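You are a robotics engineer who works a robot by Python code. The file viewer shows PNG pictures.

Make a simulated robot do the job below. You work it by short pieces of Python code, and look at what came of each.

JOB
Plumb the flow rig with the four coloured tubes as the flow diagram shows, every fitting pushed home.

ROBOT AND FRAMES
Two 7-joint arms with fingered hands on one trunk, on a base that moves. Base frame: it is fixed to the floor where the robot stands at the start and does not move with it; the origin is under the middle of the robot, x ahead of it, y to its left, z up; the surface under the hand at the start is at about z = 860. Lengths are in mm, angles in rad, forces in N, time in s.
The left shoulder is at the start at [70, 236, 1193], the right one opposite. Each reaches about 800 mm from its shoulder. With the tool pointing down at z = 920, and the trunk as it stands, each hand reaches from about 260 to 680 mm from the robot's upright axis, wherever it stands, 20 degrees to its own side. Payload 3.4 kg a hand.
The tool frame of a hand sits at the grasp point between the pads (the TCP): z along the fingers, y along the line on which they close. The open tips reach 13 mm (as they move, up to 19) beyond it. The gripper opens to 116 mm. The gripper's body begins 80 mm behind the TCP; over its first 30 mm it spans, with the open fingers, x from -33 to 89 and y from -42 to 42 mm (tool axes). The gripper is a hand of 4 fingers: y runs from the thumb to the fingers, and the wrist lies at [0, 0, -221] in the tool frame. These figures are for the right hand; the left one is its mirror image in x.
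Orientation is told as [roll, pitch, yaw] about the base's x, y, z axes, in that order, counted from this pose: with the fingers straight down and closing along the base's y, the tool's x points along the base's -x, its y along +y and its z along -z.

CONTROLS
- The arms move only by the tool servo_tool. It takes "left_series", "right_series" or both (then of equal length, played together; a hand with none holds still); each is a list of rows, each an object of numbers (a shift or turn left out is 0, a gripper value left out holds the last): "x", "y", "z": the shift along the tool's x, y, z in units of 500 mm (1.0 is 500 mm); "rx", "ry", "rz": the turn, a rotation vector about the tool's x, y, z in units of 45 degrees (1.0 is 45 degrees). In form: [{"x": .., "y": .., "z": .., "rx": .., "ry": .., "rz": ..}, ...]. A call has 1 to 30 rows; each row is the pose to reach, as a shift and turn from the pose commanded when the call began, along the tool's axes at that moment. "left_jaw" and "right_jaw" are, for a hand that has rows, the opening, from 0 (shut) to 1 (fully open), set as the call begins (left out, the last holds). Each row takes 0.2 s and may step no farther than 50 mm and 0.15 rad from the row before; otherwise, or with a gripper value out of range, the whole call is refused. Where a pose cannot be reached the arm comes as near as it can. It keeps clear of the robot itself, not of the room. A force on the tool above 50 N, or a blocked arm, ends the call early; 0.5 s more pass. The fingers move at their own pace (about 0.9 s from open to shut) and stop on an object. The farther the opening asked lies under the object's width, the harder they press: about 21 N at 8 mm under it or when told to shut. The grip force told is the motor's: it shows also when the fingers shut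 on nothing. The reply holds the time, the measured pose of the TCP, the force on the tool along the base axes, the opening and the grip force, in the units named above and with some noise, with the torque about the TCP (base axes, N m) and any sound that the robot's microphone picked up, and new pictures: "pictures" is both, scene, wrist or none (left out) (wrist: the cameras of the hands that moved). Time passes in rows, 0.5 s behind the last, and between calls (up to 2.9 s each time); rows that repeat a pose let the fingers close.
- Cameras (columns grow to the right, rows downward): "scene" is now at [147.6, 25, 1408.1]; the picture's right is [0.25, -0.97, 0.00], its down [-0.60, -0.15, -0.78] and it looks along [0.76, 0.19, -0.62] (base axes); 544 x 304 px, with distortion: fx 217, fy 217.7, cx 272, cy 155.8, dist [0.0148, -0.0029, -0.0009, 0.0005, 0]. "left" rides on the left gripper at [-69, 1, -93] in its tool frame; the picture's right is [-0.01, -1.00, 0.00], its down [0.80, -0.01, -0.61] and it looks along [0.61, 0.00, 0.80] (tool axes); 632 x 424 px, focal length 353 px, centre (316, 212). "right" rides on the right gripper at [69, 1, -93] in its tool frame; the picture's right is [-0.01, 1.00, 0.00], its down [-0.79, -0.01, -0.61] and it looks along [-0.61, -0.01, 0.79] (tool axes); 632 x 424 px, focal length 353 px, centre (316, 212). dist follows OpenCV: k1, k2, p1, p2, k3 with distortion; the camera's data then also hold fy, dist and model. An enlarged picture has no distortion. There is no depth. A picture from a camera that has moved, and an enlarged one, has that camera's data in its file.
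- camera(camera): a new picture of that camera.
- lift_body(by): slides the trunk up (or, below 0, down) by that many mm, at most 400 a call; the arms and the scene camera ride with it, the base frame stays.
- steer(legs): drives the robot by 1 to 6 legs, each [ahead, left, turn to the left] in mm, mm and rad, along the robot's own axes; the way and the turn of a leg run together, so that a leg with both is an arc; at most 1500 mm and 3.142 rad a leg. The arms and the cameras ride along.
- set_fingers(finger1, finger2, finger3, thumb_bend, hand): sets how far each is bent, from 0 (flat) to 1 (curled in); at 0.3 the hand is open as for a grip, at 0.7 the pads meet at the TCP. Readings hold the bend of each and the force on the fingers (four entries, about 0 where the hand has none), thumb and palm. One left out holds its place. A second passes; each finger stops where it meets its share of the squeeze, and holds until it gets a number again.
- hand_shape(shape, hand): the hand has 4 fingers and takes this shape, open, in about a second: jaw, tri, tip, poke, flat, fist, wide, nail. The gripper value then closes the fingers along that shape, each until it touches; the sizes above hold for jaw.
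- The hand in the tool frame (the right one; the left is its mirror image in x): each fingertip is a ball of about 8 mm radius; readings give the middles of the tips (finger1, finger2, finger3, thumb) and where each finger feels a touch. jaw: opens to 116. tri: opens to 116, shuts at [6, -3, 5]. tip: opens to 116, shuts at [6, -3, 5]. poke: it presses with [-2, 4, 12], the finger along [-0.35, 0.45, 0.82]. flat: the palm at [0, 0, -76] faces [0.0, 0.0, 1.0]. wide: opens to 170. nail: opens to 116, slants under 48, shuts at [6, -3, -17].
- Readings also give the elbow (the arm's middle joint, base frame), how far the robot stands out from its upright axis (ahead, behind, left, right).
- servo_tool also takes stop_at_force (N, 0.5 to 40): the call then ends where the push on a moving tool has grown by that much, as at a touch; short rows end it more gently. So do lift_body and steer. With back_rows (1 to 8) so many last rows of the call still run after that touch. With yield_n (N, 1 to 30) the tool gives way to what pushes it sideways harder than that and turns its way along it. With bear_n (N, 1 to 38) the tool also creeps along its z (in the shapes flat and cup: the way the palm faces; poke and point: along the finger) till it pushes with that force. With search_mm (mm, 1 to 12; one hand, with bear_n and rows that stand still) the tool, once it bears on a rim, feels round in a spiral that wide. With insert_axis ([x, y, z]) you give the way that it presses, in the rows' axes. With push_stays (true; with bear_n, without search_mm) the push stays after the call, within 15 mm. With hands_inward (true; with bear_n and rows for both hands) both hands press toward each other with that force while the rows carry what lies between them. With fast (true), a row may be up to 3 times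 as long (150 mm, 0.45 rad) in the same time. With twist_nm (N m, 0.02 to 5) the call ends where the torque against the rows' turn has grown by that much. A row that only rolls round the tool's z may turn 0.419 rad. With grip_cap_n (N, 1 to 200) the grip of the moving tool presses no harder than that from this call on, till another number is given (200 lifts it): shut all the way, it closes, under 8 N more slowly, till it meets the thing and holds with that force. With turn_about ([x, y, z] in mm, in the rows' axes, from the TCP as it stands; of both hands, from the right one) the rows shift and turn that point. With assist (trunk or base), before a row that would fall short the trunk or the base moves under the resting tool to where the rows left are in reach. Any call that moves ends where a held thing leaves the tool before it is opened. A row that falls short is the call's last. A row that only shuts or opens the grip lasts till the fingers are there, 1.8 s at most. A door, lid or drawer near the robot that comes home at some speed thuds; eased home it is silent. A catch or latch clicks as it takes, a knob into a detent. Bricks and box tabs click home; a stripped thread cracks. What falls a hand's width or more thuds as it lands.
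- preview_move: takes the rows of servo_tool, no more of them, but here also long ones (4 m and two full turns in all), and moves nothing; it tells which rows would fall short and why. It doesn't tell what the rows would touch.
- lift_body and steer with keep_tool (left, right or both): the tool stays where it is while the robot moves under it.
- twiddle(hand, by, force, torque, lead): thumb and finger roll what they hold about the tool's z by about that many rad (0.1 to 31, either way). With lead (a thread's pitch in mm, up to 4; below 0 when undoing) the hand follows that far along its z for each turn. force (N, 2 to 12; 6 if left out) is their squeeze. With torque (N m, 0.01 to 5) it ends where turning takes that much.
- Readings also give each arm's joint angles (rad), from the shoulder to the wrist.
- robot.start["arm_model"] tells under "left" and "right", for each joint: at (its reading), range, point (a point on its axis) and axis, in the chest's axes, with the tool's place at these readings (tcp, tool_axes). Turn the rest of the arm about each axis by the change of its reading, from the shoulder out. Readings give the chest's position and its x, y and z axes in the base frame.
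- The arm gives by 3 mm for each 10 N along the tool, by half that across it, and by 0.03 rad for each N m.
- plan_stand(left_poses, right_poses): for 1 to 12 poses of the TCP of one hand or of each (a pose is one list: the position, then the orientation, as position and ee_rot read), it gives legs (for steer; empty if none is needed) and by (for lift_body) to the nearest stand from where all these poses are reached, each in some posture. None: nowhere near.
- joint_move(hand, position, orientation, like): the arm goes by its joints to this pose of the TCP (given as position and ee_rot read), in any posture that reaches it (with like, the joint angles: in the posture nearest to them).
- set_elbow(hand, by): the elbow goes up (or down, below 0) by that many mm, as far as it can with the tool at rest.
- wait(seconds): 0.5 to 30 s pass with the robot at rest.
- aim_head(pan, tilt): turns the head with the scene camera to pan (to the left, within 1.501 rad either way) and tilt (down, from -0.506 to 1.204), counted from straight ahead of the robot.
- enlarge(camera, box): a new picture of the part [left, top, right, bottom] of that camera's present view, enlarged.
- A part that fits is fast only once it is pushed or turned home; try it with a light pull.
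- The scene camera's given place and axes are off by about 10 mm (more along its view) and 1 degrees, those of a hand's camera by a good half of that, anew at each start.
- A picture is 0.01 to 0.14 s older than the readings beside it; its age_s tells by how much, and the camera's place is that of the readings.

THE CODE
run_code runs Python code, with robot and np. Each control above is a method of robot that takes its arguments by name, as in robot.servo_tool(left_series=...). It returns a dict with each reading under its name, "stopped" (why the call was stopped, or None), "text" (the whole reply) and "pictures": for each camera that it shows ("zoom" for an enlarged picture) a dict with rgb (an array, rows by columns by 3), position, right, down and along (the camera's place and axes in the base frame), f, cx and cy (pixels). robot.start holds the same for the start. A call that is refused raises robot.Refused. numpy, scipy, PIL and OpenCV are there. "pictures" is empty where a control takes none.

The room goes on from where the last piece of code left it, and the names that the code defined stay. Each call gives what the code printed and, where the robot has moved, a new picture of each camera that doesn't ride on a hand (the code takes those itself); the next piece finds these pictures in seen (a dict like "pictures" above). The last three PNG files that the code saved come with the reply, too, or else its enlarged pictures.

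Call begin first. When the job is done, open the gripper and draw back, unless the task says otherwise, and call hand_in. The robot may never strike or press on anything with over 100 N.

Request:
begin()

```text
The code runs in /workdir/runs/start0.
time: 0.0
left_position: [347.0, 281.0, 1291.5]
left_ee_rot: [-0.003, 0.002, 0.001]
left_contact_force: [-0.5, 0.1, 0.9]
left_torque: [-0.02, 0.04, 0.03]
left_gripper_width: 116.0
left_grasp_force: 0.1
left_shape: jaw
left_bend: [0.3, 0.3, 0.3, 0.3]
left_finger forces: [0.0, 0.0, 0.0, 0.0, 0.0, 0.0]
left_fingertips: [[-19.0, 65.4, 4.9], [20.0, 65.6, 5.4], [19.9, -66.0, 5.7], [-18.6, -65.1, 5.6]]
left_joint angles: [0.007, 2.379, 0.6, 1.709, -0.634, 1.868, -1.021]
left_elbow: [92.7, 412.2, 1400.5]
right_position: [337.3, -85.5, 1250.6]
right_ee_rot: [0.0, 0.003, 0.0]
right_contact_force: [0.0, 0.4, -0.1]
right_torque: [0.02, 0.01, -0.02]
right_gripper_width: 116.0
right_grasp_force: 0.1
right_shape: jaw
right_bend: [0.3, 0.3, 0.3, 0.3]
right_finger forces: [0.1, 0.0, 0.0, 0.0, 0.1, 0.1]
right_fingertips: [[19.1, 65.6, 5.2], [-19.3, 65.7, 4.3], [-18.5, -66.0, 5.3], [19.3, -65.8, 4.4]]
right_joint angles: [2.238, 0.557, -1.403, 1.761, -0.876, 1.922, 2.955]
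right_elbow: [260.6, -357.2, 1351.4]
trunk travel left (down, up): [-700.0, 240.0]
robot x, y, heading: [2.3, 0.1, -0.001]
stands out: [441.0, 263.0, 491.0, 421.0]
chest position: [1.8, 2.4, 1193.1]
chest axes: [[1.0, 0.0, -0.0019], [0.0, 1.0, -0.0006], [0.0019, 0.0006, 1.0]]
head pan, tilt: [0.251, 0.668]
at 0 s; pictures: scene
```

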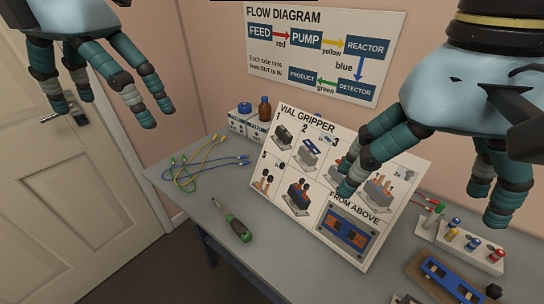

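```python
import os, json
from PIL import Image
print(robot.start.keys())
print(robot.start['arm_model'])
def save(p,name):
    Image.fromarray(np.asarray(p['rgb']).astype(np.uint8)).save(name)
r=robot.enlarge(camera='scene',box=[230,0,420,115]); save(r['pictures']['zoom'],'a.png')
print({k:v for k,v in r['pictures']['zoom'].items() if k!='rgb'}, r['pictures']['zoom']['rgb'].shape)
r=robot.enlarge(camera='scene',box=[140,90,300,200]); save(r['pictures']['zoom'],'b.png')
r=robot.enlarge(camera='scene',box=[380,170,544,304]); save(r['pictures']['zoom'],'c.png')
```

```text
dict_keys(['stopped', 'text', 'time', 'left_position', 'left_ee_rot', 'left_contact_force', 'left_torque', 'left_gripper_width', 'left_grasp_force', 'left_shape', 'left_bend', 'left_finger forces', 'left_fingertips', 'left_joint angles', 'left_elbow', 'right_position', 'right_ee_rot', 'right_contact_force', 'right_torque', 'right_gripper_width', 'right_grasp_force', 'right_shape', 'right_bend', 'right_finger forces', 'right_fingertips', 'right_joint angles', 'right_elbow', 'trunk travel left (down, up)', 'robot x, y, heading', 'stands out', 'chest position', 'chest axes', 'head pan, tilt', 'pictures', 'arm_model'])
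{'left': {'at': [0.00628, 2.37906, 0.60092, 1.70833, -0.6339, 1.86698, -1.02119], 'range': [[-1.15192, 2.96706], [-0.40143, 2.56563], [-2.56563, 2.56563], [0.03491, 2.51327], [-2.86234, 2.86234], [-2.00713, 2.00713], [-3.00197, 3.00197]], 'point': [[67.7, 168.5, 0.3], [67.7, 235.4, 0.4], [67.2, 292.1, 59.7], [89.7, 412.5, 209.6], [171.8, 382.0, 260.3], [340.0, 278.8, 321.0], [340.1, 278.8, 266.0]], 'axis': [[0.0, -1.0, -0.0006], [1.0, 0.0, 0.0082], [0.0059, -0.6903, -0.7235], [0.57, 0.5967, -0.5648], [-0.8147, 0.4998, -0.2941], [0.5225, 0.8526, 0.0017], [-0.0029, -0.0002, 1.0]], 'slides': [False, False, False, False, False, False, False], 'tcp': [340.6, 278.9, 99.6], 'tool_axes': [[-1.0, 0.0002, -0.0029], [0.0002, 1.0, 0.0002], [0.0029, 0.0002, -1.0]]}, 'right': {'at': [2.23716, 0.55606, -1.40412, 1.76139, -0.87633, 1.92231, 2.95432], 'range': [[-1.15192, 2.96706], [-0.40143, 2.56563], [-2.56563, 2.56563], [0.03491, 2.51327], [-2.86234, 2.86234], [-2.00713, 2.00713], [-3.00197, 3.00197]], 'point': [[67.7, -169.9, 0.1], [67.7, -236.8, 0.1], [122.4, -280.1, 43.2], [258.8, -357.2, 156.9], [296.1, -278.0, 207.8], [332.0, -87.6, 279.1], [332.1, -87.6, 224.1]], 'axis': [[0.0, -1.0, -0.0006], [0.6197, 0.0004, -0.7849], [0.6666, -0.5282, 0.526], [-0.6799, -0.1414, 0.7196], [0.1739, 0.9222, 0.3455], [-0.9825, 0.1862, -0.0024], [0.0026, 0.0007, -1.0]], 'slides': [False, False, False, False, False, False, False], 'tcp': [332.6, -87.5, 57.7], 'tool_axes': [[-1.0, -0.0001, -0.0026], [-0.0001, 1.0, 0.0007], [0.0026, 0.0007, -1.0]]}}
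{'position': array([ 147.6,   25. , 1408.1]), 'right': array([ 2.480e-01, -9.687e-01,  1.000e-04]), 'down': array([-0.602 , -0.1542, -0.7835]), 'along': array([ 0.759 ,  0.1943, -0.6214]), 'f': 587.2, 'cx': 130.1, 'cy': 416.1, 'age_s': 0.106} (307, 544, 3)
at 0 s; pictures: a.png, b.png, c.png
```

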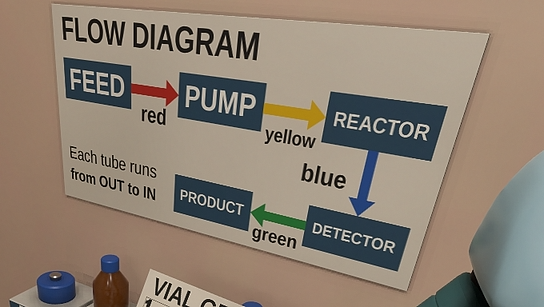

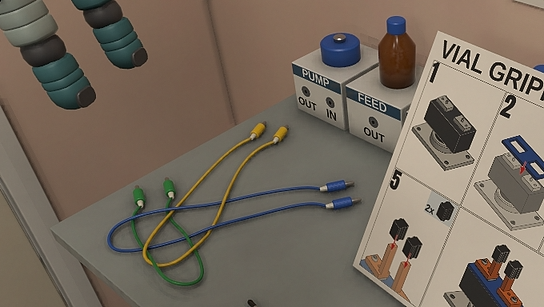

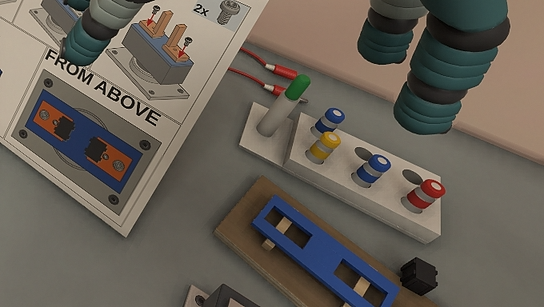

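```python
def cam(c):
    r=robot.camera(camera=c); return r['pictures'][c]
def info(p): return {k:(np.round(v,4) if k!='rgb' else None) for k,v in p.items() if k not in('rgb','model')}
L=cam('left'); R=cam('right')
save(L,'a.png'); save(R,'b.png')
print(info(L)); print(info(R))
r=robot.aim_head(pan=-0.5,tilt=0.7); save(r['pictures']['scene'],'c.png'); print(info(r['pictures']['scene']))
r=robot.aim_head(pan=0.9,tilt=0.7)
```

```text
{'position': array([ 415.6,  280.3, 1385.1]), 'right': array([ 0.0083, -1.    ,  0.001 ]), 'down': array([-0.7949, -0.006 ,  0.6067]), 'along': array([-0.6067, -0.0058, -0.7949]), 'f': np.float64(353.4), 'cx': np.float64(316.0), 'cy': np.float64(212.0), 'age_s': np.float64(0.09)}
{'position': array([ 268.5,  -84.6, 1342.5]), 'right': array([7.6e-03, 1.0e+00, 5.0e-04]), 'down': array([ 0.7952, -0.0063,  0.6063]), 'along': array([ 0.6063, -0.0042, -0.7953]), 'f': np.float64(353.4), 'cx': np.float64(316.0), 'cy': np.float64(212.0), 'age_s': np.float64(0.106)}
{'position': array([ 137.5,  -45.5, 1405.2]), 'right': array([-0.4785, -0.8781,  0.0014]), 'down': array([-0.5664,  0.3075, -0.7647]), 'along': array([ 0.671 , -0.3667, -0.6444]), 'f': np.float64(217.0), 'cx': np.float64(272.0), 'cy': np.float64(155.8), 'fy': np.float64(217.7), 'dist': array([ 0.0148, -0.0029, -0.0009,  0.0005,  0.    ]), 'age_s': np.float64(0.074)}
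at 3 s; pictures: scene, a.png, b.png, c.png
```

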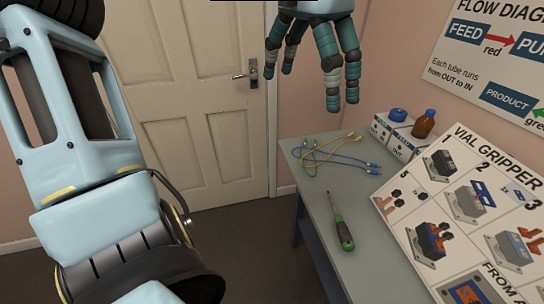

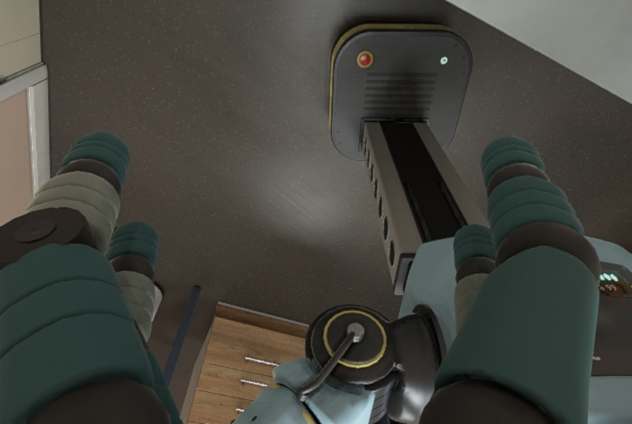

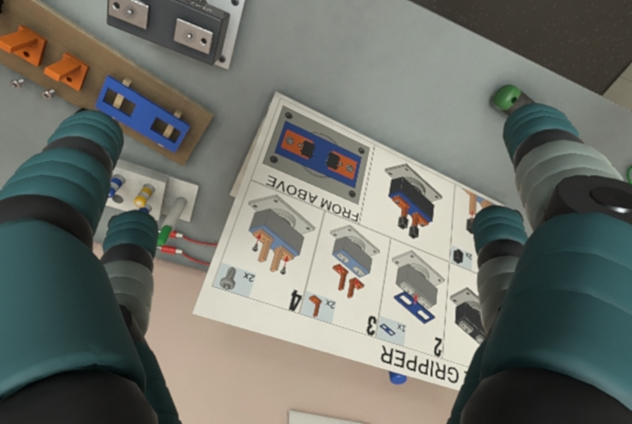

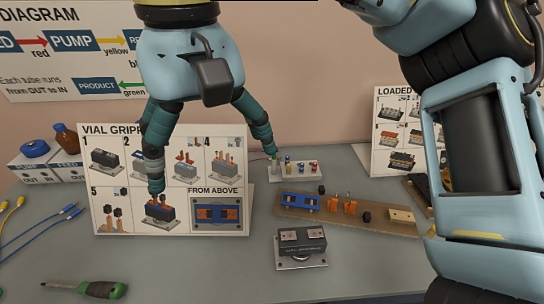

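```python
import cv2
from scipy.spatial.transform import Rotation as Ro
np.set_printoptions(precision=3,suppress=True,linewidth=150)
def ray(p,u,v):
    if 'dist' in p and p['dist'] is not None:
        K=np.array([[p['f'],0,p['cx']],[0,p.get('fy',p['f']),p['cy']],[0,0,1]],float)
        x,y=cv2.undistortPoints(np.array([[[u,v]]],float),K,np.array(p['dist'],float))[0,0]
    else:
        x=(u-p['cx'])/p['f']; y=(v-p['cy'])/p.get('fy',p['f'])
    d=np.array(p['along'])+x*np.array(p['right'])+y*np.array(p['down'])
    return np.array(p['position'],float), d/np.linalg.norm(d)
def onz(p,u,v,z=860):
    o,d=ray(p,u,v); return o+d*(z-o[2])/d[2]
def tri(*obs):
    A=np.zeros((3,3));b=np.zeros(3);rs=[]
    for p,u,v in obs:
        o,d=ray(p,u,v); M=np.eye(3)-np.outer(d,d); A+=M;b+=M@o; rs.append((o,M))
    x=np.linalg.solve(A,b)
    return x,[round(float(np.linalg.norm(M@(x-o))),1) for o,M in rs]
def proj(p,X):
    d=np.array(X,float)-p['position']; z=d@p['along']
    return np.array([p['cx']+p['f']*(d@p['right'])/z, p['cy']+p.get('fy',p['f'])*(d@p['down'])/z])
S0=robot.start['pictures']['scene']
S1=seen['scene']
for n,uv in dict(cornerFL=(142,173),edge=(285,303),green=(178,160),yel=(219,138),blue=(245,160),pump=(228,128),feed=(263,146),boardL=(249,186),boardR=(364,272),screw=(245,236),red=(440,205)).items():
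    print(n,onz(S0,*uv))
print(onz(S1,278,141),onz(S1,350,303))
print(onz(R,405,0),onz(R,632,108),onz(R,275,92), onz(R,180,240),onz(R,95,240),onz(R,205,270))
```

```text
cornerFL [599.531 634.71  860.   ]
edge [323.386  40.729 860.   ]
green [698.659 550.232 860.   ]
yel [882.657 460.862 860.   ]
blue [764.571 293.524 860.   ]
pump [973.202 456.171 860.   ]
feed [873.06  250.747 860.   ]
boardL [634.954 231.884 860.   ]
boardR [ 434.838 -131.247  860.   ]
screw [452.819 180.429 860.   ]
red [ 707.196 -376.161  860.   ]
[595.058 642.708 860.   ] [340.679  94.187 860.   ]
[323.118  20.078 860.   ] [456.429 357.52  860.   ] [ 430.132 -141.502  860.   ] [ 698.664 -336.052  860.   ] [ 697.415 -491.249  860.   ] [ 777.671 -305.987  860.   ]
at 3 s; pictures: none, as the robot has not moved
```

```python
TH=-0.42
U=np.array([np.cos(TH),np.sin(TH),0]);V=np.array([-np.sin(TH),np.cos(TH),0]);Z=np.array([0,0,1.])
T=np.array([U,V,Z]).T  # table->base
def toT(x): return T.T@np.array(x,float)
def toB(x): return T@np.array(x,float)
print(toT(onz(S1,190,211,0)),toT(onz(S1,268,199,0)),toT(onz(S1,295,192,0)),toT(onz(S1,296,247,0)))
r=robot.lift_body(by=200)
print(r['text'])
r=robot.aim_head(pan=0.3,tilt=0.8); S2=r['pictures']['scene']
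r=robot.enlarge(camera='scene',box=[170,40,400,190]); save(r['pictures']['zoom'],'a.png')
R=cam('right'); save(R,'b.png')
r=robot.aim_head(pan=1.45,tilt=0.7); S3=r['pictures']['scene']
```

```text
[-290.821 1250.51     0.   ] [ 318.929 1212.149    0.   ] [ 555.502 1227.006    0.   ] [405.75  774.363   0.   ]
time: 6.5
left_position: [345.2, 280.1, 1491.1]
left_ee_rot: [-0.003, 0.002, 0.001]
left_contact_force: [0.8, -0.1, 0.2]
left_torque: [-0.01, 0.03, -0.02]
left_gripper_width: 116.0
left_grasp_force: 0.0
left_shape: jaw
left_bend: [0.3, 0.3, 0.3, 0.3]
left_finger forces: [0.0, 0.0, 0.1, 0.0, 0.0, 0.0]
left_fingertips: [[-19.0, 65.4, 4.9], [20.0, 65.6, 5.4], [19.9, -66.0, 5.7], [-18.6, -65.1, 5.6]]
left_joint angles: [0.007, 2.384, 0.602, 1.698, -0.63, 1.874, -1.025]
left_elbow: [89.4, 413.8, 1599.8]
right_position: [337.2, -86.1, 1449.9]
right_ee_rot: [-0.001, 0.004, 0.0]
right_contact_force: [-0.1, -0.1, 0.1]
right_torque: [0.02, -0.01, -0.03]
right_gripper_width: 116.0
right_grasp_force: 0.1
right_shape: jaw
right_bend: [0.3, 0.3, 0.3, 0.3]
right_finger forces: [0.1, 0.0, 0.0, 0.1, 0.1, 0.1]
right_fingertips: [[19.1, 65.6, 5.2], [-19.3, 65.7, 4.3], [-18.5, -66.0, 5.3], [19.3, -65.8, 4.4]]
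right_joint angles: [2.241, 0.552, -1.403, 1.751, -0.873, 1.929, 2.951]
right_elbow: [259.3, -351.2, 1549.3]
trunk travel left (down, up): [-900.0, 40.0]
robot x, y, heading: [2.3, 0.1, -0.001]
stands out: [441.0, 263.0, 491.0, 419.0]
chest position: [3.1, 0.9, 1390.7]
chest axes: [[1.0, 0.0, -0.0021], [0.0, 1.0, -0.0006], [0.0021, 0.0006, 1.0]]
head pan, tilt: [0.899, 0.698]
at 10 s; pictures: scene, a.png, b.png
```

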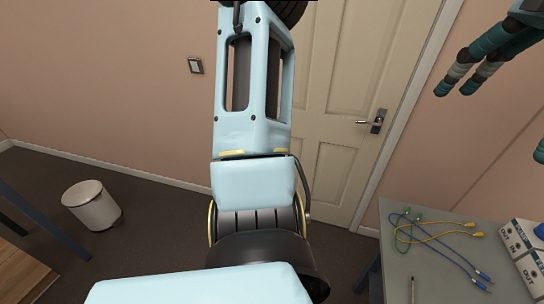

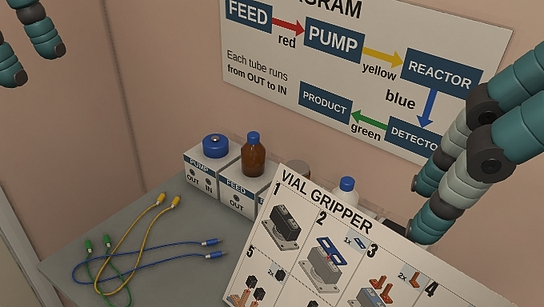

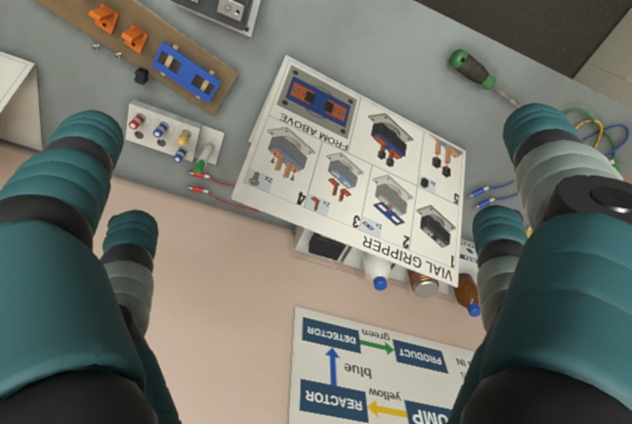

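```python
r=robot.aim_head(pan=0.0,tilt=0.9)
r=robot.steer(legs=[[0,0,-0.42],[0,480,0]])
print(r['text'])
S4=r['pictures']['scene']
L=cam('left');R=cam('right'); save(R,'b.png')
r=robot.enlarge(camera='scene',box=[130,20,400,190]); save(r['pictures']['zoom'],'a.png')
```

```text
time: 16.7
left_position: [633.0, 551.2, 1491.0]
left_ee_rot: [-0.003, 0.0, -0.43]
left_contact_force: [0.7, 0.3, -0.4]
left_torque: [-0.03, 0.01, -0.02]
left_gripper_width: 116.0
left_grasp_force: 0.2
left_shape: jaw
left_bend: [0.3, 0.3, 0.3, 0.3]
left_finger forces: [0.0, 0.1, 0.1, 0.0, 0.1, 0.0]
left_fingertips: [[-19.0, 65.4, 4.9], [20.0, 65.6, 5.4], [19.9, -66.0, 5.7], [-18.6, -65.1, 5.6]]
left_joint angles: [0.005, 2.384, 0.602, 1.698, -0.63, 1.874, -1.025]
left_elbow: [453.2, 772.6, 1601.9]
right_position: [471.7, 220.9, 1449.1]
right_ee_rot: [-0.002, 0.001, -0.429]
right_contact_force: [0.2, 0.5, -0.4]
right_torque: [0.0, 0.0, 0.0]
right_gripper_width: 116.0
right_grasp_force: 0.1
right_shape: jaw
right_bend: [0.3, 0.3, 0.3, 0.3]
right_finger forces: [0.0, 0.0, 0.0, 0.0, 0.0, 0.0]
right_fingertips: [[19.1, 65.6, 5.2], [-19.3, 65.7, 4.3], [-18.5, -66.0, 5.3], [19.3, -65.8, 4.4]]
right_joint angles: [2.243, 0.552, -1.403, 1.752, -0.873, 1.929, 2.953]
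right_elbow: [288.0, 3.7, 1549.0]
trunk travel left (down, up): [-897.0, 43.0]
robot x, y, heading: [201.7, 438.2, -0.428]
stands out: [441.0, 263.0, 492.0, 418.0]
chest position: [202.8, 439.8, 1391.2]
chest axes: [[0.9088, -0.4172, -0.0019], [0.4172, 0.9088, -0.0017], [0.0025, 0.0007, 1.0]]
head pan, tilt: [-0.002, 0.902]
at 17 s; pictures: scene, b.png, a.png
```

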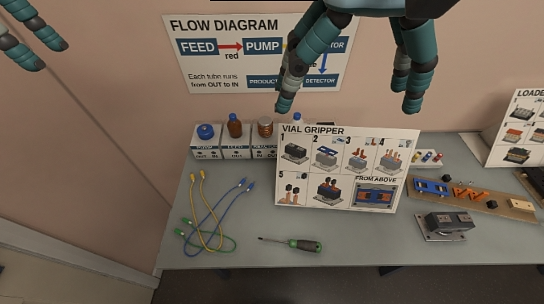

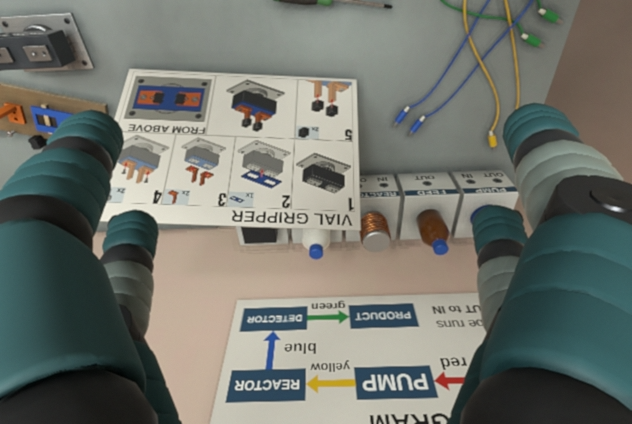

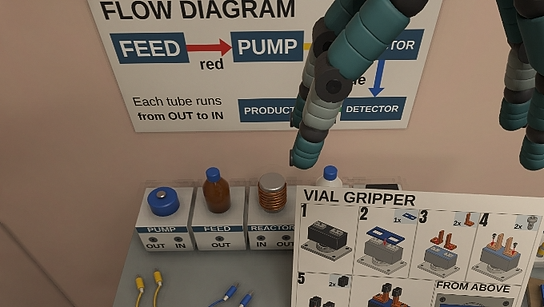

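```python
for n,a,b in [('TL',(281,124),(361,225)),('BL',(275,206),(358,80)),('BR',(394,213),(129,69)),('bluetip',(244,179),(398,121)),('yel',(203,173),(492,142)),('feedcap',(232.5,116),(440,247)),('prodcap',(298,117),(316,252))]:
    x,e=tri((S4,*a),(R,*b)); print(n,toT(x),e)
for n,uv in dict(a=(156,268),b=(543,264),c=(193,160),d=(276,159),e=(200,134),f=(470,133)).items(): print(n,toT(onz(S4,*uv)))
r=robot.enlarge(camera='scene',box=[180,100,300,175]); save(r['pictures']['zoom'],'a.png')
r=robot.enlarge(camera='right',box=[220,140,500,280]); save(r['pictures']['zoom'],'b.png')
r=robot.enlarge(camera='scene',box=[160,160,280,265]); save(r['pictures']['zoom'],'c.png')
```

```text
TL [ 582.732  451.659 1164.671] [0.6, 0.6]
BL [470.671 466.837 884.324] [0.8, 0.8]
BR [453.612  42.936 854.645] [4.2, 4.2]
bluetip [541.714 557.579 929.13 ] [20.4, 20.4]
yel [576.173 722.185 932.386] [2.7, 2.7]
feedcap [ 703.54   607.737 1084.893] [3.5, 3.5]
prodcap [ 722.345  384.885 1068.111] [2.2, 2.2]
a [287.23  828.624 860.   ]
b [ 287.65  -337.053  860.   ]
c [692.544 804.723 860.   ]
d [694.246 458.342 860.   ]
e [841.818 804.313 860.   ]
f [ 833.346 -432.171  860.   ]
at 17 s; pictures: a.png, b.png, c.png
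```

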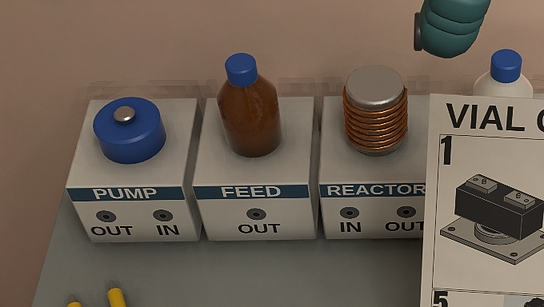

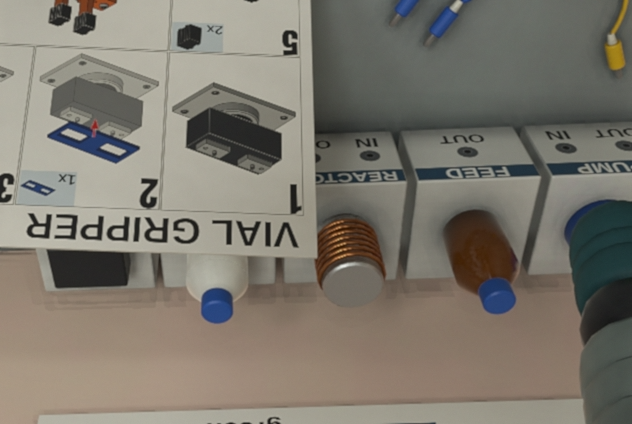

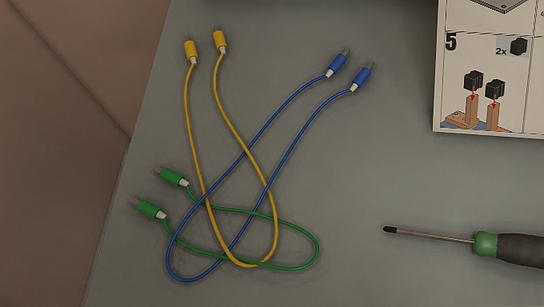

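```python
R0=np.diag([-1.,1,-1])
def e2R(e): return Ro.from_euler('xyz',e).as_matrix()@R0
def R2e(Rm): return Ro.from_matrix(Rm@R0.T).as_euler('xyz')
ST={}
def upd(r):
    if 'left_position' in r: ST.update({k:v for k,v in r.items() if k!='pictures'})
    return r
def pose(h): return np.array(ST[h+'_position'],float), e2R(ST[h+'_ee_rot'])
def poseT(h):
    p,Rm=pose(h); return T.T@p, T.T@Rm
def mkrow(p0,R0_,p,Rm):
    d=R0_.T@(p-p0)/500; rv=Ro.from_matrix(R0_.T@Rm).as_rotvec()/(np.pi/4)
    return dict(x=float(d[0]),y=float(d[1]),z=float(d[2]),rx=float(rv[0]),ry=float(rv[1]),rz=float(rv[2]))
def path(p0,Ra,p1,Rb,step=40,astep=0.12,nmin=1):
    rv=Ro.from_matrix(Ra.T@Rb).as_rotvec()
    n=int(max(nmin,np.ceil(np.linalg.norm(p1-p0)/step),np.ceil(np.linalg.norm(rv)/astep)))
    return [(p0+(p1-p0)*k/n, Ra@Ro.from_rotvec(rv*k/n).as_matrix()) for k in range(1,n+1)]
def brief(h,r=None):
    p,Rm=poseT(h)
    print(h,'pT',np.round(p,1),'eT',np.round(R2e(Rm),3),'F',np.round(toT(ST[h+'_contact_force']),1),'w',ST[h+'_gripper_width'],'g',ST[h+'_grasp_force'],'stop',None if r is None else r['stopped'])
def moveT(h,p1,Rb=None,step=40,astep=0.12,jaw=None,quiet=False,hold=0,**kw):
    """go to pose given in the table frame"""
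    p0,Ra=poseT(h); p1=np.array(p1,float)
    if Rb is None: Rb=Ra
    W=path(p0,Ra,p1,Rb,step,astep)+[(p1,Rb)]*hold
    r=None
    while W:
        ch,W=W[:30],W[30:]
        rows=[mkrow(p0,Ra,p,Rm) for p,Rm in ch]
        a={h+'_series':rows}; a.update(kw)
        if jaw is not None: a[h+'_jaw']=jaw
        r=upd(robot.servo_tool(**a))
        if r['stopped']: break
        p0,Ra=ch[-1]
    if not quiet or r['stopped']: brief(h,r)
    return r
def prevT(h,pts):
    p0,Ra=poseT(h)
    rows=[mkrow(p0,Ra,np.array(p,float),Rm) for p,Rm in pts]
    r=robot.preview_move(**{h+'_series':rows}); print(r['text']); return r
def RT(yaw,tilt=0,roll=0):
    # table-frame orientation. yaw 0: as the start. tilt about the hand's y
    return Ro.from_euler('z',yaw).as_matrix()@Ro.from_euler('y',tilt).as_matrix()@Ro.from_euler('x',roll).as_matrix()@R0
upd(robot.wait(seconds=0.5))
brief('left');brief('right')
prevT('left',[([560,720,1300],RT(np.pi/2)),([600,720,1200],RT(np.pi/2))])
```

```text
left pT [ 353.3  758.1 1490.7] eT [-0.001  0.    -0.01 ] F [-0.2 -0.5 -0.4] w 116.0 g 0.1 stop None
right pT [ 341.6  392.4 1449.5] eT [ 0.     0.001 -0.011] F [-0.4  1.   0.6] w 116.0 g 0.2 stop None
left hand would fall short: row 2 (row 2: joint 1, 2 at its end (1 is at the shoulder); short by 34.0 mm and 0.0 rad; another posture of the arm reaches the last pose; with assist the robot looks for a place from which the rows are in reach)
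left fingertips at the last pose, as now bent (base frame): [[787.0, 458.0, 1196.0], [771.0, 423.0, 1196.0], [892.0, 369.0, 1196.0], [907.0, 404.0, 1196.0]]
at 17 s; pictures: scene
```

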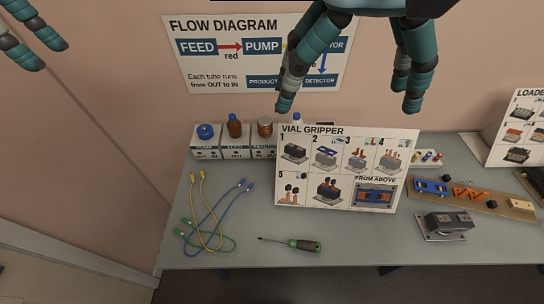

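```python
moveT('left',[570,700,1290],RT(np.pi/2))
L=cam('left'); save(L,'a.png'); L1=L
r=robot.enlarge(camera='left',box=[180,60,460,300]); save(r['pictures']['zoom'],'b.png')
print(ST['left_joint angles'],toT(ST['left_elbow']))
```

```text
left pT [ 567.6  699.9 1290.2] eT [0.002 0.    1.567] F [-0.  -0.2  0.8] w 116.0 g 0.1 stop None
[-1.08, 2.555, 1.157, 1.239, -1.15, 1.59, 0.579] [ 297.254  846.038 1494.3  ]
at 21 s; pictures: scene, a.png, b.png
```

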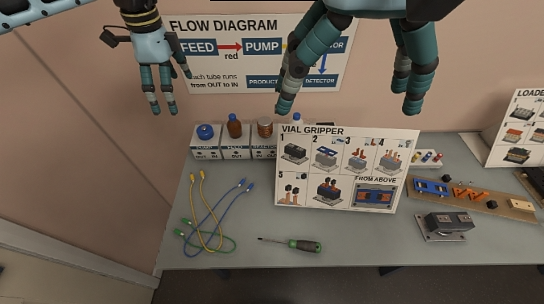

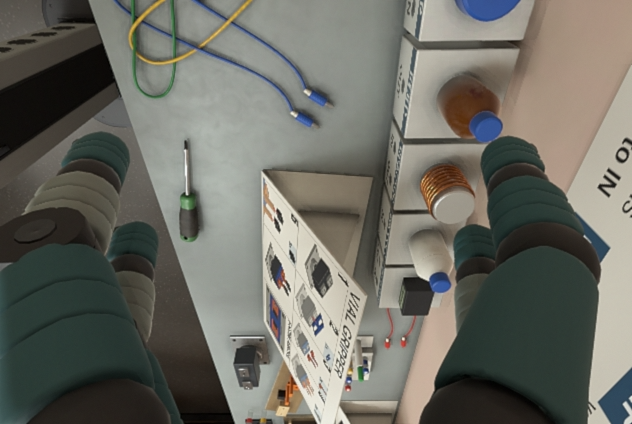

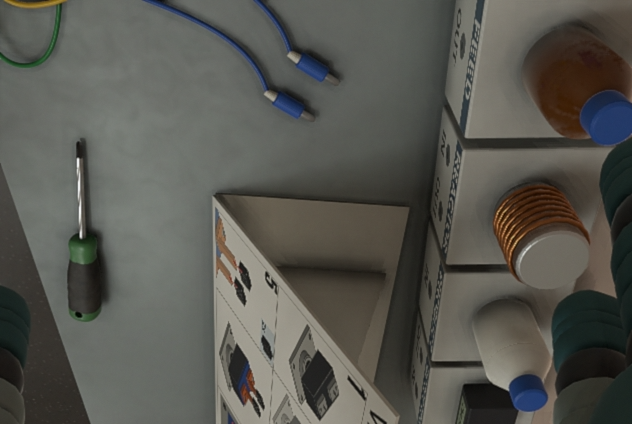

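```python
for n,uv in dict(FL=(262,170),BL=(374,176),reactL=(390,143),reactR=(381,212),red1=(390,343),red2=(405,343),blue1=(316,98),blue2=(303,119)).items(): print(n,toT(onz(L1,*uv)))
r=robot.lift_body(by=-180); upd(r); brief('left'); brief('right')
L=cam('left'); save(L,'a.png'); L2=L
r=robot.enlarge(camera='left',box=[180,130,460,370]); save(r['pictures']['zoom'],'b.png')
R2=cam('right'); save(R2,'c.png')
```

```text
FL [475.257 459.118 860.   ]
BL [667.827 448.485 860.   ]
reactL [687.242 510.969 860.   ]
reactR [689.002 370.526 860.   ]
red1 [761.857 -54.96  860.   ]
red2 [800.655 -54.593 860.   ]
blue1 [566.907 583.805 860.   ]
blue2 [546.896 550.798 860.   ]
left pT [ 567.9  699.5 1110.7] eT [0.002 0.    1.569] F [ 0.1 -0.6  0.2] w 116.0 g 0.0 stop None
right pT [ 340.3  392.9 1271.3] eT [-0.002  0.003 -0.009] F [-0.1 -0.3  0.2] w 116.0 g 0.0 stop None
at 24 s; pictures: scene, a.png, b.png, c.png
```

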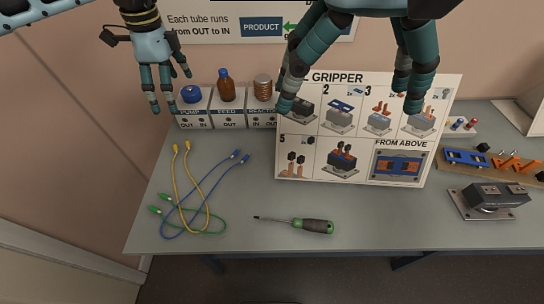

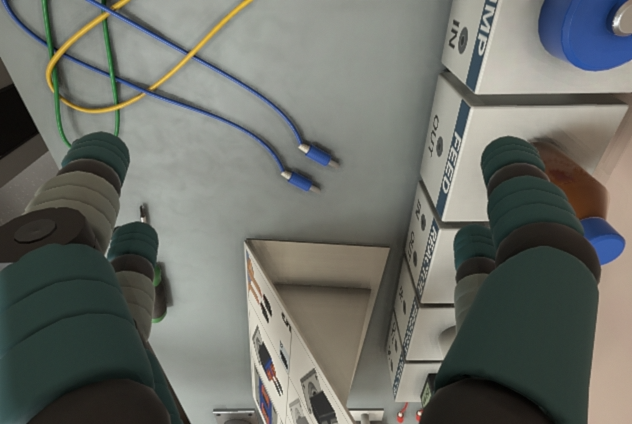

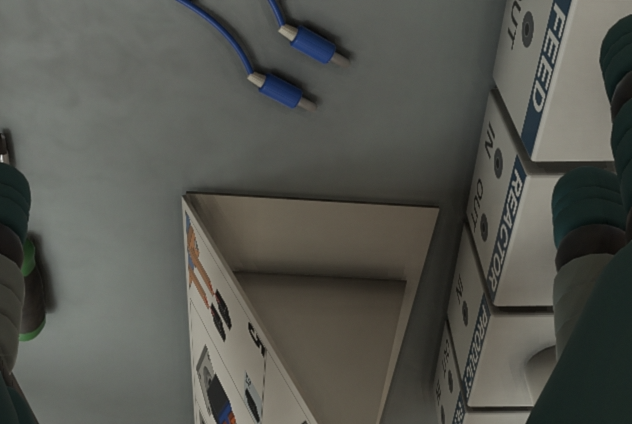

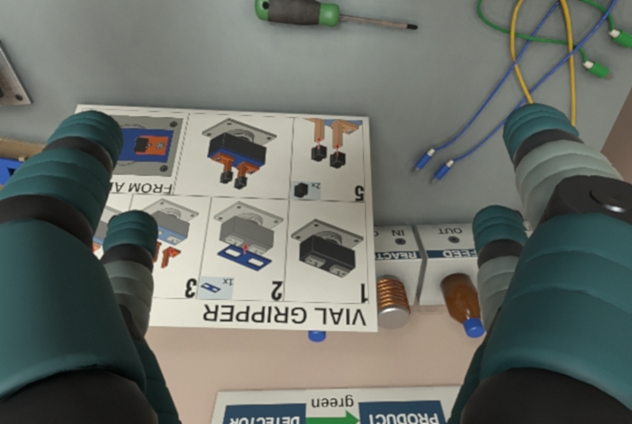

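```python
upd(robot.lift_body(by=100))
brief('right')
prevT('right',[([500,100,1350],RT(np.pi/4)),([640,0,1270],RT(np.pi/2))])
```

```text
right pT [ 341.6  392.2 1369.7] eT [-0.002  0.003 -0.011] F [-0.3  0.7  0.3] w 116.0 g 0.1 stop None
right hand would fall short: row 2 (row 2: the arm is stretched; short by 90.0 mm and 0.367 rad; no clear posture reaches the last pose from here; it does with the base 200.0 mm ahead and 0.0 to the left; it does with the tool turned by [-0.209, -0.471, 0.0] rad about the base axes; with assist the robot looks for a place from which the rows are in reach)
right fingertips at the last pose, as now bent (base frame): [[515.0, -251.0, 1265.0], [530.0, -216.0, 1265.0], [651.0, -270.0, 1266.0], [635.0, -304.0, 1265.0]]
at 26 s; pictures: scene
```

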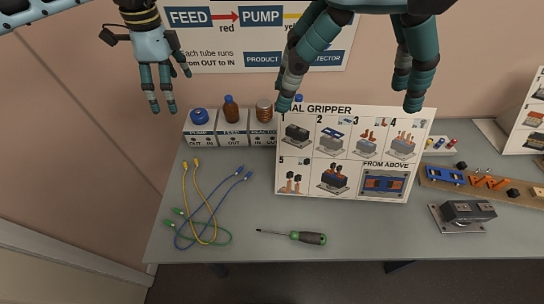

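```python
AM=robot.start['arm_model']
def fk_chest(h,q):
    m=AM[h]; Rm=np.eye(3); t=np.zeros(3); pts=[];axs=[]
    for i in range(7):
        a=np.array(m['axis'][i]);a=a/np.linalg.norm(a); p=np.array(m['point'][i])
        pts.append(Rm@p+t); axs.append(Rm@a)
        Ri=Ro.from_rotvec(a*(q[i]-m['at'][i])).as_matrix()
        t=t+Rm@(p-Ri@p); Rm=Rm@Ri
    return Rm@np.array(m['tcp'])+t, Rm@np.array(m['tool_axes']).T, np.array(pts), np.array(axs)
def chestT():
    return T.T@np.array(ST['chest position']), T.T@np.array(ST['chest axes']).T
def fkT(h,q,ch=None):
    c,C=ch if ch is not None else chestT()
    p,Rm,pts,axs=fk_chest(h,q)
    return c+C@p, C@Rm, c+pts@C.T
for h in('left','right'):
    p,Rm,pts=fkT(h,ST[h+'_joint angles']); print(p,R2e(Rm)); brief(h); print(pts)
print(chestT())
prevT('right',[([500,300,1370],RT(np.pi/8)),([640,250,1370],RT(0.0))])
prevT('right',[([500,200,1370],RT(np.pi/4)),([600,120,1350],RT(np.pi/2))])
```

```text
[ 566.522  698.21  1209.914] [ 0.001 -0.001  1.566]
left pT [ 570.   700.4 1208.9] eT [0.003 0.    1.567] F [ 0.7  0.3 -0.3] w 116.0 g 0.1 stop None
[[  77.542  649.006 1307.616]
 [  78.295  715.903 1307.656]
 [ 139.393  760.884 1338.896]
 [ 299.906  843.294 1409.036]
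 [ 394.989  811.951 1423.827]
 [ 566.963  697.945 1431.315]
 [ 566.825  697.999 1376.315]]
[ 338.517  390.815 1369.145] [-0.002  0.002 -0.009]
right pT [ 341.6  392.2 1369.7] eT [-0.002  0.003 -0.011] F [-0.3  0.7  0.3] w 116.0 g 0.1 stop None
[[  74.002  310.615 1307.551]
 [  73.302  243.716 1307.578]
 [ 127.495  200.425 1351.329]
 [ 262.689  123.377 1466.507]
 [ 300.768  201.793 1518.045]
 [ 338.862  391.316 1590.546]
 [ 338.727  391.168 1535.546]]
(array([   8.081,  481.218, 1307.6  ]), array([[ 1.   ,  0.01 ,  0.003],
       [-0.01 ,  1.   ,  0.   ],
       [-0.003, -0.   ,  1.   ]]))
right hand would fall short: row 2 (row 2: joint 6 at its end (1 is at the shoulder); short by 63.0 mm and 0.175 rad; no clear posture reaches the last pose from here; it does with the base 200.0 mm ahead and 0.0 to the left; it does with the tool turned by [-0.209, -0.471, 0.0] rad about the base axes; with assist the robot looks for a place from which the rows are in reach)
right fingertips at the last pose, as now bent (base frame): [[694.0, 36.0, 1366.0], [728.0, 21.0, 1366.0], [675.0, -100.0, 1366.0], [640.0, -84.0, 1366.0]]
right hand would fall short: row 2 (row 2: joint 6 at its end (1 is at the shoulder); short by 28.0 mm and 0.175 rad; the last pose is in reach with the trunk moved by 50.0 mm; with assist the robot looks for a place from which the rows are in reach)
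right fingertips at the last pose, as now bent (base frame): [[527.0, -125.0, 1345.0], [542.0, -90.0, 1345.0], [663.0, -144.0, 1346.0], [647.0, -179.0, 1346.0]]
at 26 s; pictures: scene
```

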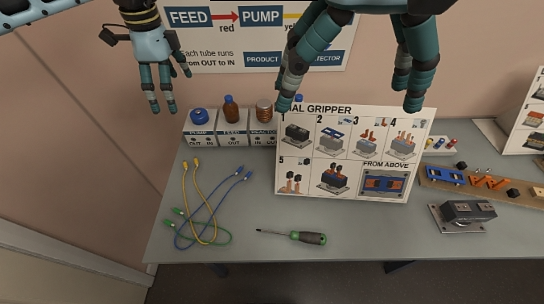

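```python
upd(robot.lift_body(by=100))
moveT('left',[400,760,1340],RT(0.3))
L=cam('left'); save(L,'a.png')
r=upd(robot.aim_head(pan=0,tilt=1.2))
```

```text
left pT [ 397.7  758.2 1340.1] eT [-0.003 -0.004  0.301] F [ 0.4 -0.6 -0.2] w 116.0 g 0.1 stop None
at 32 s; pictures: scene, a.png
```

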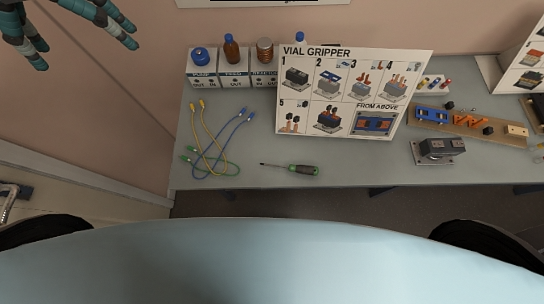

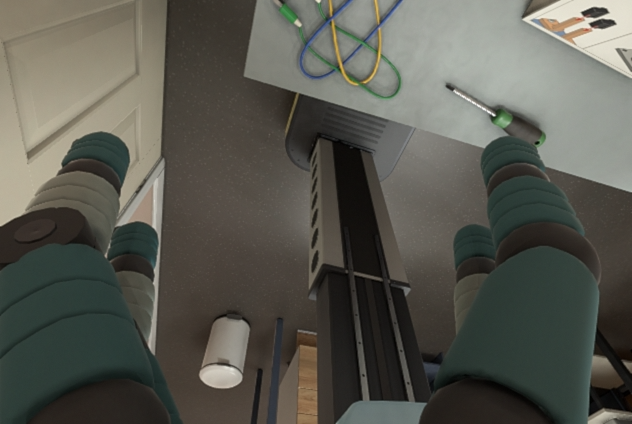

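```python
S5=seen['scene']
print(toT(onz(S5,372,197,0)),toT(onz(S5,250,196,0)), toT(onz(S5,400,188,0)))
print(toT(onz(L,287,140,200)),toT(onz(L,318,140,230)),toT(onz(L,370,153,230)),toT(onz(L,412,135,200)))
r=robot.enlarge(camera='scene',box=[160,150,460,230]); save(r['pictures']['zoom'],'a.png')
```

```text
[ 400.097 -248.358    0.   ] [417.172 637.29    0.   ] [ 463.788 -464.651    0.   ]
[-133.586  699.773  200.   ] [-84.252 592.307 230.   ] [-75.405 387.515 230.   ] [ 28.976 256.597 200.   ]
at 32 s; pictures: a.png
```

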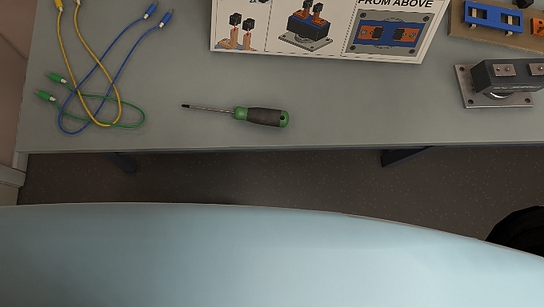

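```python
r=upd(robot.steer(legs=[[90,-200,0.008]])); print(r['stopped'],toT(list(ST['robot x, y, heading'][:2])+[0]),ST['robot x, y, heading'][2])
brief('right')
moveT('right',[620,-20,1300],RT(np.pi/2))
R3=cam('right'); save(R3,'a.png')
r=robot.enlarge(camera='right',box=[150,60,480,330]); save(r['pictures']['zoom'],'b.png')
upd(robot.aim_head(pan=0,tilt=0.9));
```

```text
None [ 89.63  283.157   0.   ] -0.426
right pT [ 428.8  195.9 1470.1] eT [-0.003  0.001 -0.004] F [ 0.2 -0.6  0. ] w 116.0 g 0.0 stop None
right pT [ 617.8  -19.1 1296.2] eT [-0.003 -0.007  1.571] F [ 0.2 -0.6 -0.7] w 116.0 g 0.0 stop None
at 39 s; pictures: scene, a.png, b.png
```

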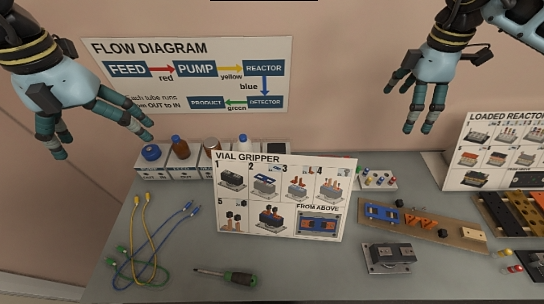

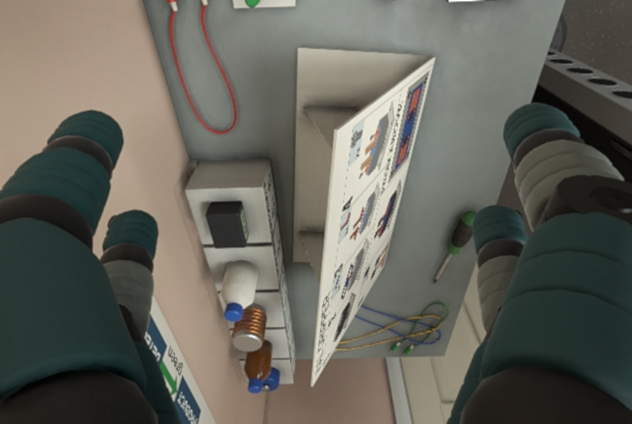

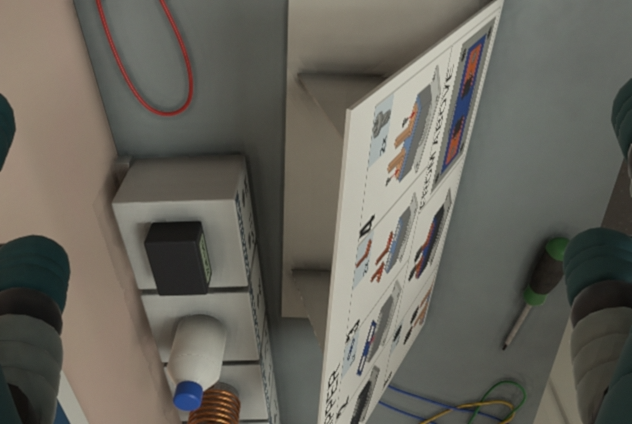

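```python
for n,obs in dict(TL=[(R3,312,386),(R2,377,331),(L1,367,297)],BL=[(R2,368,117),(L1,262,170),(L2,246,240)],BR=[(R3,435,58),(R2,78,105)],FRL=[(R3,294,261),(L1,374,176),(L2,390,248)],TR=[(R3,337,128),(S4,420,130),(seen['scene'],358,158)],
   feedcap=[(R3,254,385),(R2,474,327),(L1,488,127)],prodcap=[(R3,232,313),(L1,441,284),(R2,317,334)]).items():
    x,e=tri(*obs); print(n,toT(x),e)
print(toT(onz(R3,298,48,864)),toT(onz(R3,304,107,864)),toT(onz(R3,300,232,864)),toT(onz(R3,270,158,860)),toT(onz(R3,222,133,862)))
r=upd(robot.aim_head(pan=-1.0,tilt=0.7)); save(r['pictures']['scene'],'a.png')
r=upd(robot.aim_head(pan=-1.5,tilt=0.6)); save(r['pictures']['scene'],'b.png')
r=upd(robot.aim_head(pan=1.5,tilt=0.6)); save(r['pictures']['scene'],'c.png')
r=upd(robot.aim_head(pan=0,tilt=0.9))
```

```text
TL [ 625.954  454.217 1124.655] [1.7, 2.3, 2.3]
BL [477.07  463.458 864.068] [2.7, 1.9, 3.0]
BR [450.115  45.294 863.956] [1.1, 1.1]
FRL [667.57  449.659 862.559] [0.5, 0.4, 0.4]
TR [ 602.021   35.326 1119.162] [2.0, 1.5, 3.5]
feedcap [ 744.534  621.771 1040.165] [3.2, 4.9, 3.5]
prodcap [ 750.828  382.374 1043.   ] [3.7, 3.9, 2.7]
[642.867  31.244 864.   ] [637.041 115.11  864.   ] [652.32  367.551 864.   ] [697.35  204.938 860.   ] [770.196 157.778 862.   ]
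at 47 s; pictures: scene, a.png, b.png, c.png
```

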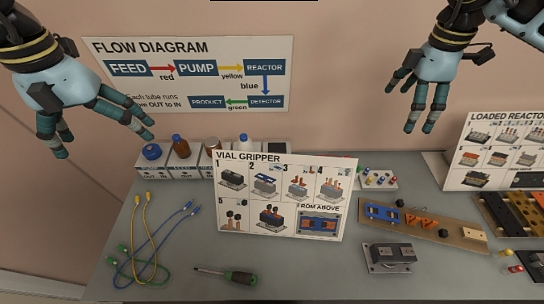

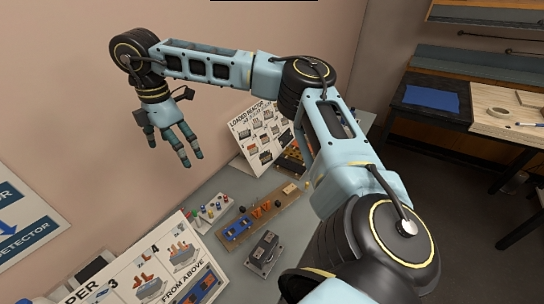

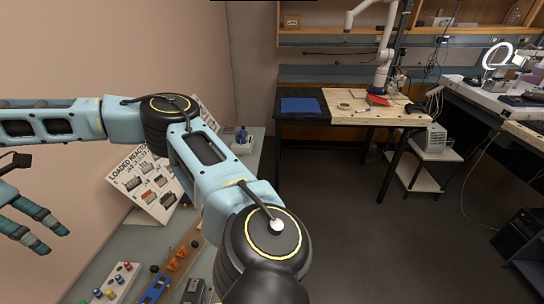

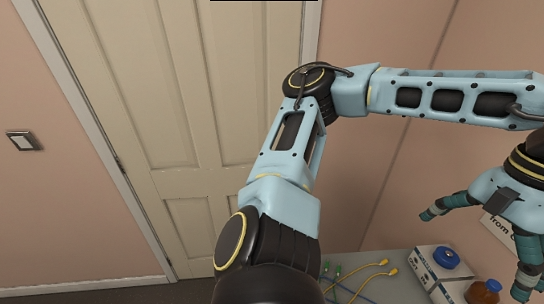

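```python
ya=-0.06
Rz=lambda a:Ro.from_euler('z',a).as_matrix()
Ry=lambda a:Ro.from_euler('y',a).as_matrix()
Rx=lambda a:Ro.from_euler('x',a).as_matrix()
Rg=Rz(ya)@Ry(np.radians(30))@RT(np.pi/2)
print(Rg)
top=np.array([614,245,1122.]); zg=Rg[:,2]
pre=top-zg*70
prevT('right',[([620,200,1280],Rg),(pre,Rg),(top+zg*45,Rg)])
```

```text
[[-0.06  -0.864 -0.499]
 [-0.998  0.052  0.03 ]
 [ 0.     0.5   -0.866]]
right hand would fall short: row 1, 2, 3 (row 1: joint 6 at its end (1 is at the shoulder); short by 26.0 mm and 0.07 rad; the last pose is in reach with the trunk moved by -50.0 mm; with assist the robot looks for a place from which the rows are in reach)
right fingertips at the last pose, as now bent (base frame): [[579.0, -8.0, 1113.0], [597.0, 26.0, 1112.0], [698.0, -27.0, 1046.0], [680.0, -61.0, 1046.0]]
at 47 s; pictures: scene
```

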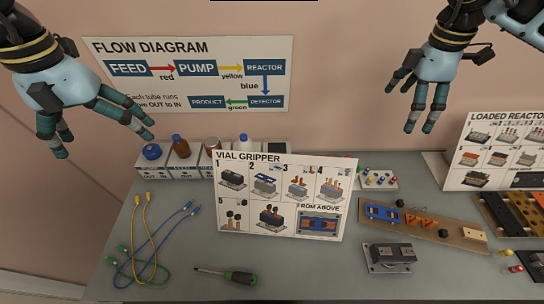

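```python
from scipy.optimize import least_squares
def ik(h,p,Rm,q0,ch=None,w=0.02,margin=0.0):
    ch=ch or chestT(); rg=np.array(AM[h]['range']); lo=rg[:,0]+margin;hi=rg[:,1]-margin
    q0=np.clip(np.array(q0,float),lo+1e-4,hi-1e-4)
    def f(q):
        a,B,_=fkT(h,q,ch)
        return np.r_[(a-p)/100,Ro.from_matrix(B@Rm.T).as_rotvec()*3,w*(q-q0)]
    s=least_squares(f,q0,bounds=(lo,hi),max_nfev=60)
    a,B,pts=fkT(h,s.x,ch)
    return s.x,np.linalg.norm(a-p),np.linalg.norm(Ro.from_matrix(B@Rm.T).as_rotvec()),pts
def chest_at(u,v,z,hd=0): return (np.array([u,v,z],float),Rz(hd))
print(chestT()[0],ST['right_joint angles'])
for tilt in (15,20,25,30):
    Rg=Rz(ya)@Ry(np.radians(tilt))@RT(np.pi/2)
    for z in (1250,1350,1430):
        o=[]
        for P in (np.array([625,245,1190.]),np.array([592,246,1083.]),np.array([500,246,1160.])):
            q,e,ea,pts=ik('right',P,Rg,ST['right_joint angles'],chest_at(90,283,z))
            o.append((round(e,1),round(ea,2),round(q[5],2)))
        print(tilt,z,[tuple(map(float,a)) for a in o])
```

```text
[  94.96   283.237 1411.4  ] [1.873, 0.908, -1.669, 1.452, -1.398, 1.724, 0.548]
15 1250 [(0.8, 0.0, 2.01), (0.0, 0.0, 1.75), (0.0, 0.0, 1.75)]
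15 1350 [(0.1, 0.0, 1.82), (0.0, 0.0, 1.59), (0.0, 0.0, 1.59)]
15 1430 [(0.1, 0.0, 1.68), (0.0, 0.0, 1.48), (0.0, 0.0, 1.48)]
20 1250 [(11.0, 0.02, 2.01), (0.0, 0.0, 1.83), (0.0, 0.0, 1.8)]
20 1350 [(0.3, 0.0, 1.93), (0.0, 0.0, 1.67), (0.0, 0.0, 1.64)]
20 1430 [(0.2, 0.0, 1.79), (0.1, 0.0, 1.57), (0.0, 0.0, 1.53)]
25 1250 [(21.5, 0.05, 2.01), (0.1, 0.0, 1.92), (0.0, 0.0, 1.85)]
25 1350 [(10.1, 0.02, 1.99), (0.1, 0.0, 1.77), (0.0, 0.0, 1.69)]
25 1430 [(9.7, 0.02, 1.86), (0.9, 0.0, 1.69), (0.0, 0.0, 1.59)]
30 1250 [(32.0, 0.08, 2.01), (0.4, 0.0, 2.01), (0.0, 0.0, 1.91)]
30 1350 [(21.0, 0.05, 2.01), (2.1, 0.0, 1.89), (0.0, 0.0, 1.75)]
30 1430 [(21.0, 0.05, 1.91), (12.2, 0.03, 1.74), (0.0, 0.0, 1.65)]
at 47 s; pictures: none, as the robot has not moved
```

```python
Rg=Rz(ya)@Ry(np.radians(20))@RT(np.pi/2)
dpan=Rz(ya)@np.array([-0.5,0,-0.866])
moveT('right',[610,245,1230],Rg,jaw=0.55)
moveT('right',top-dpan*45,Rg)
R4=cam('right'); save(R4,'a.png'); print(ST['right_fingertips'])
r=upd(robot.aim_head(pan=0,tilt=0.75))
r=robot.enlarge(camera='scene',box=[200,80,400,240]); save(r['pictures']['zoom'],'b.png')
```

```text
right pT [ 612.2  243.2 1229.7] eT [0.355 0.002 1.507] F [ 0.5 -0.6 -0.3] w 63.2 g 0.1 stop None
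right pT [ 634.   246.4 1170.9] eT [0.348 0.005 1.518] F [-0.  -0.2  0.3] w 63.9 g 0.1 stop None
[[19.5, 40.7, 4.7], [-19.4, 40.6, 4.9], [-18.7, -40.6, 5.7], [19.4, -39.9, 5.7]]
at 52 s; pictures: scene, a.png, b.png
```

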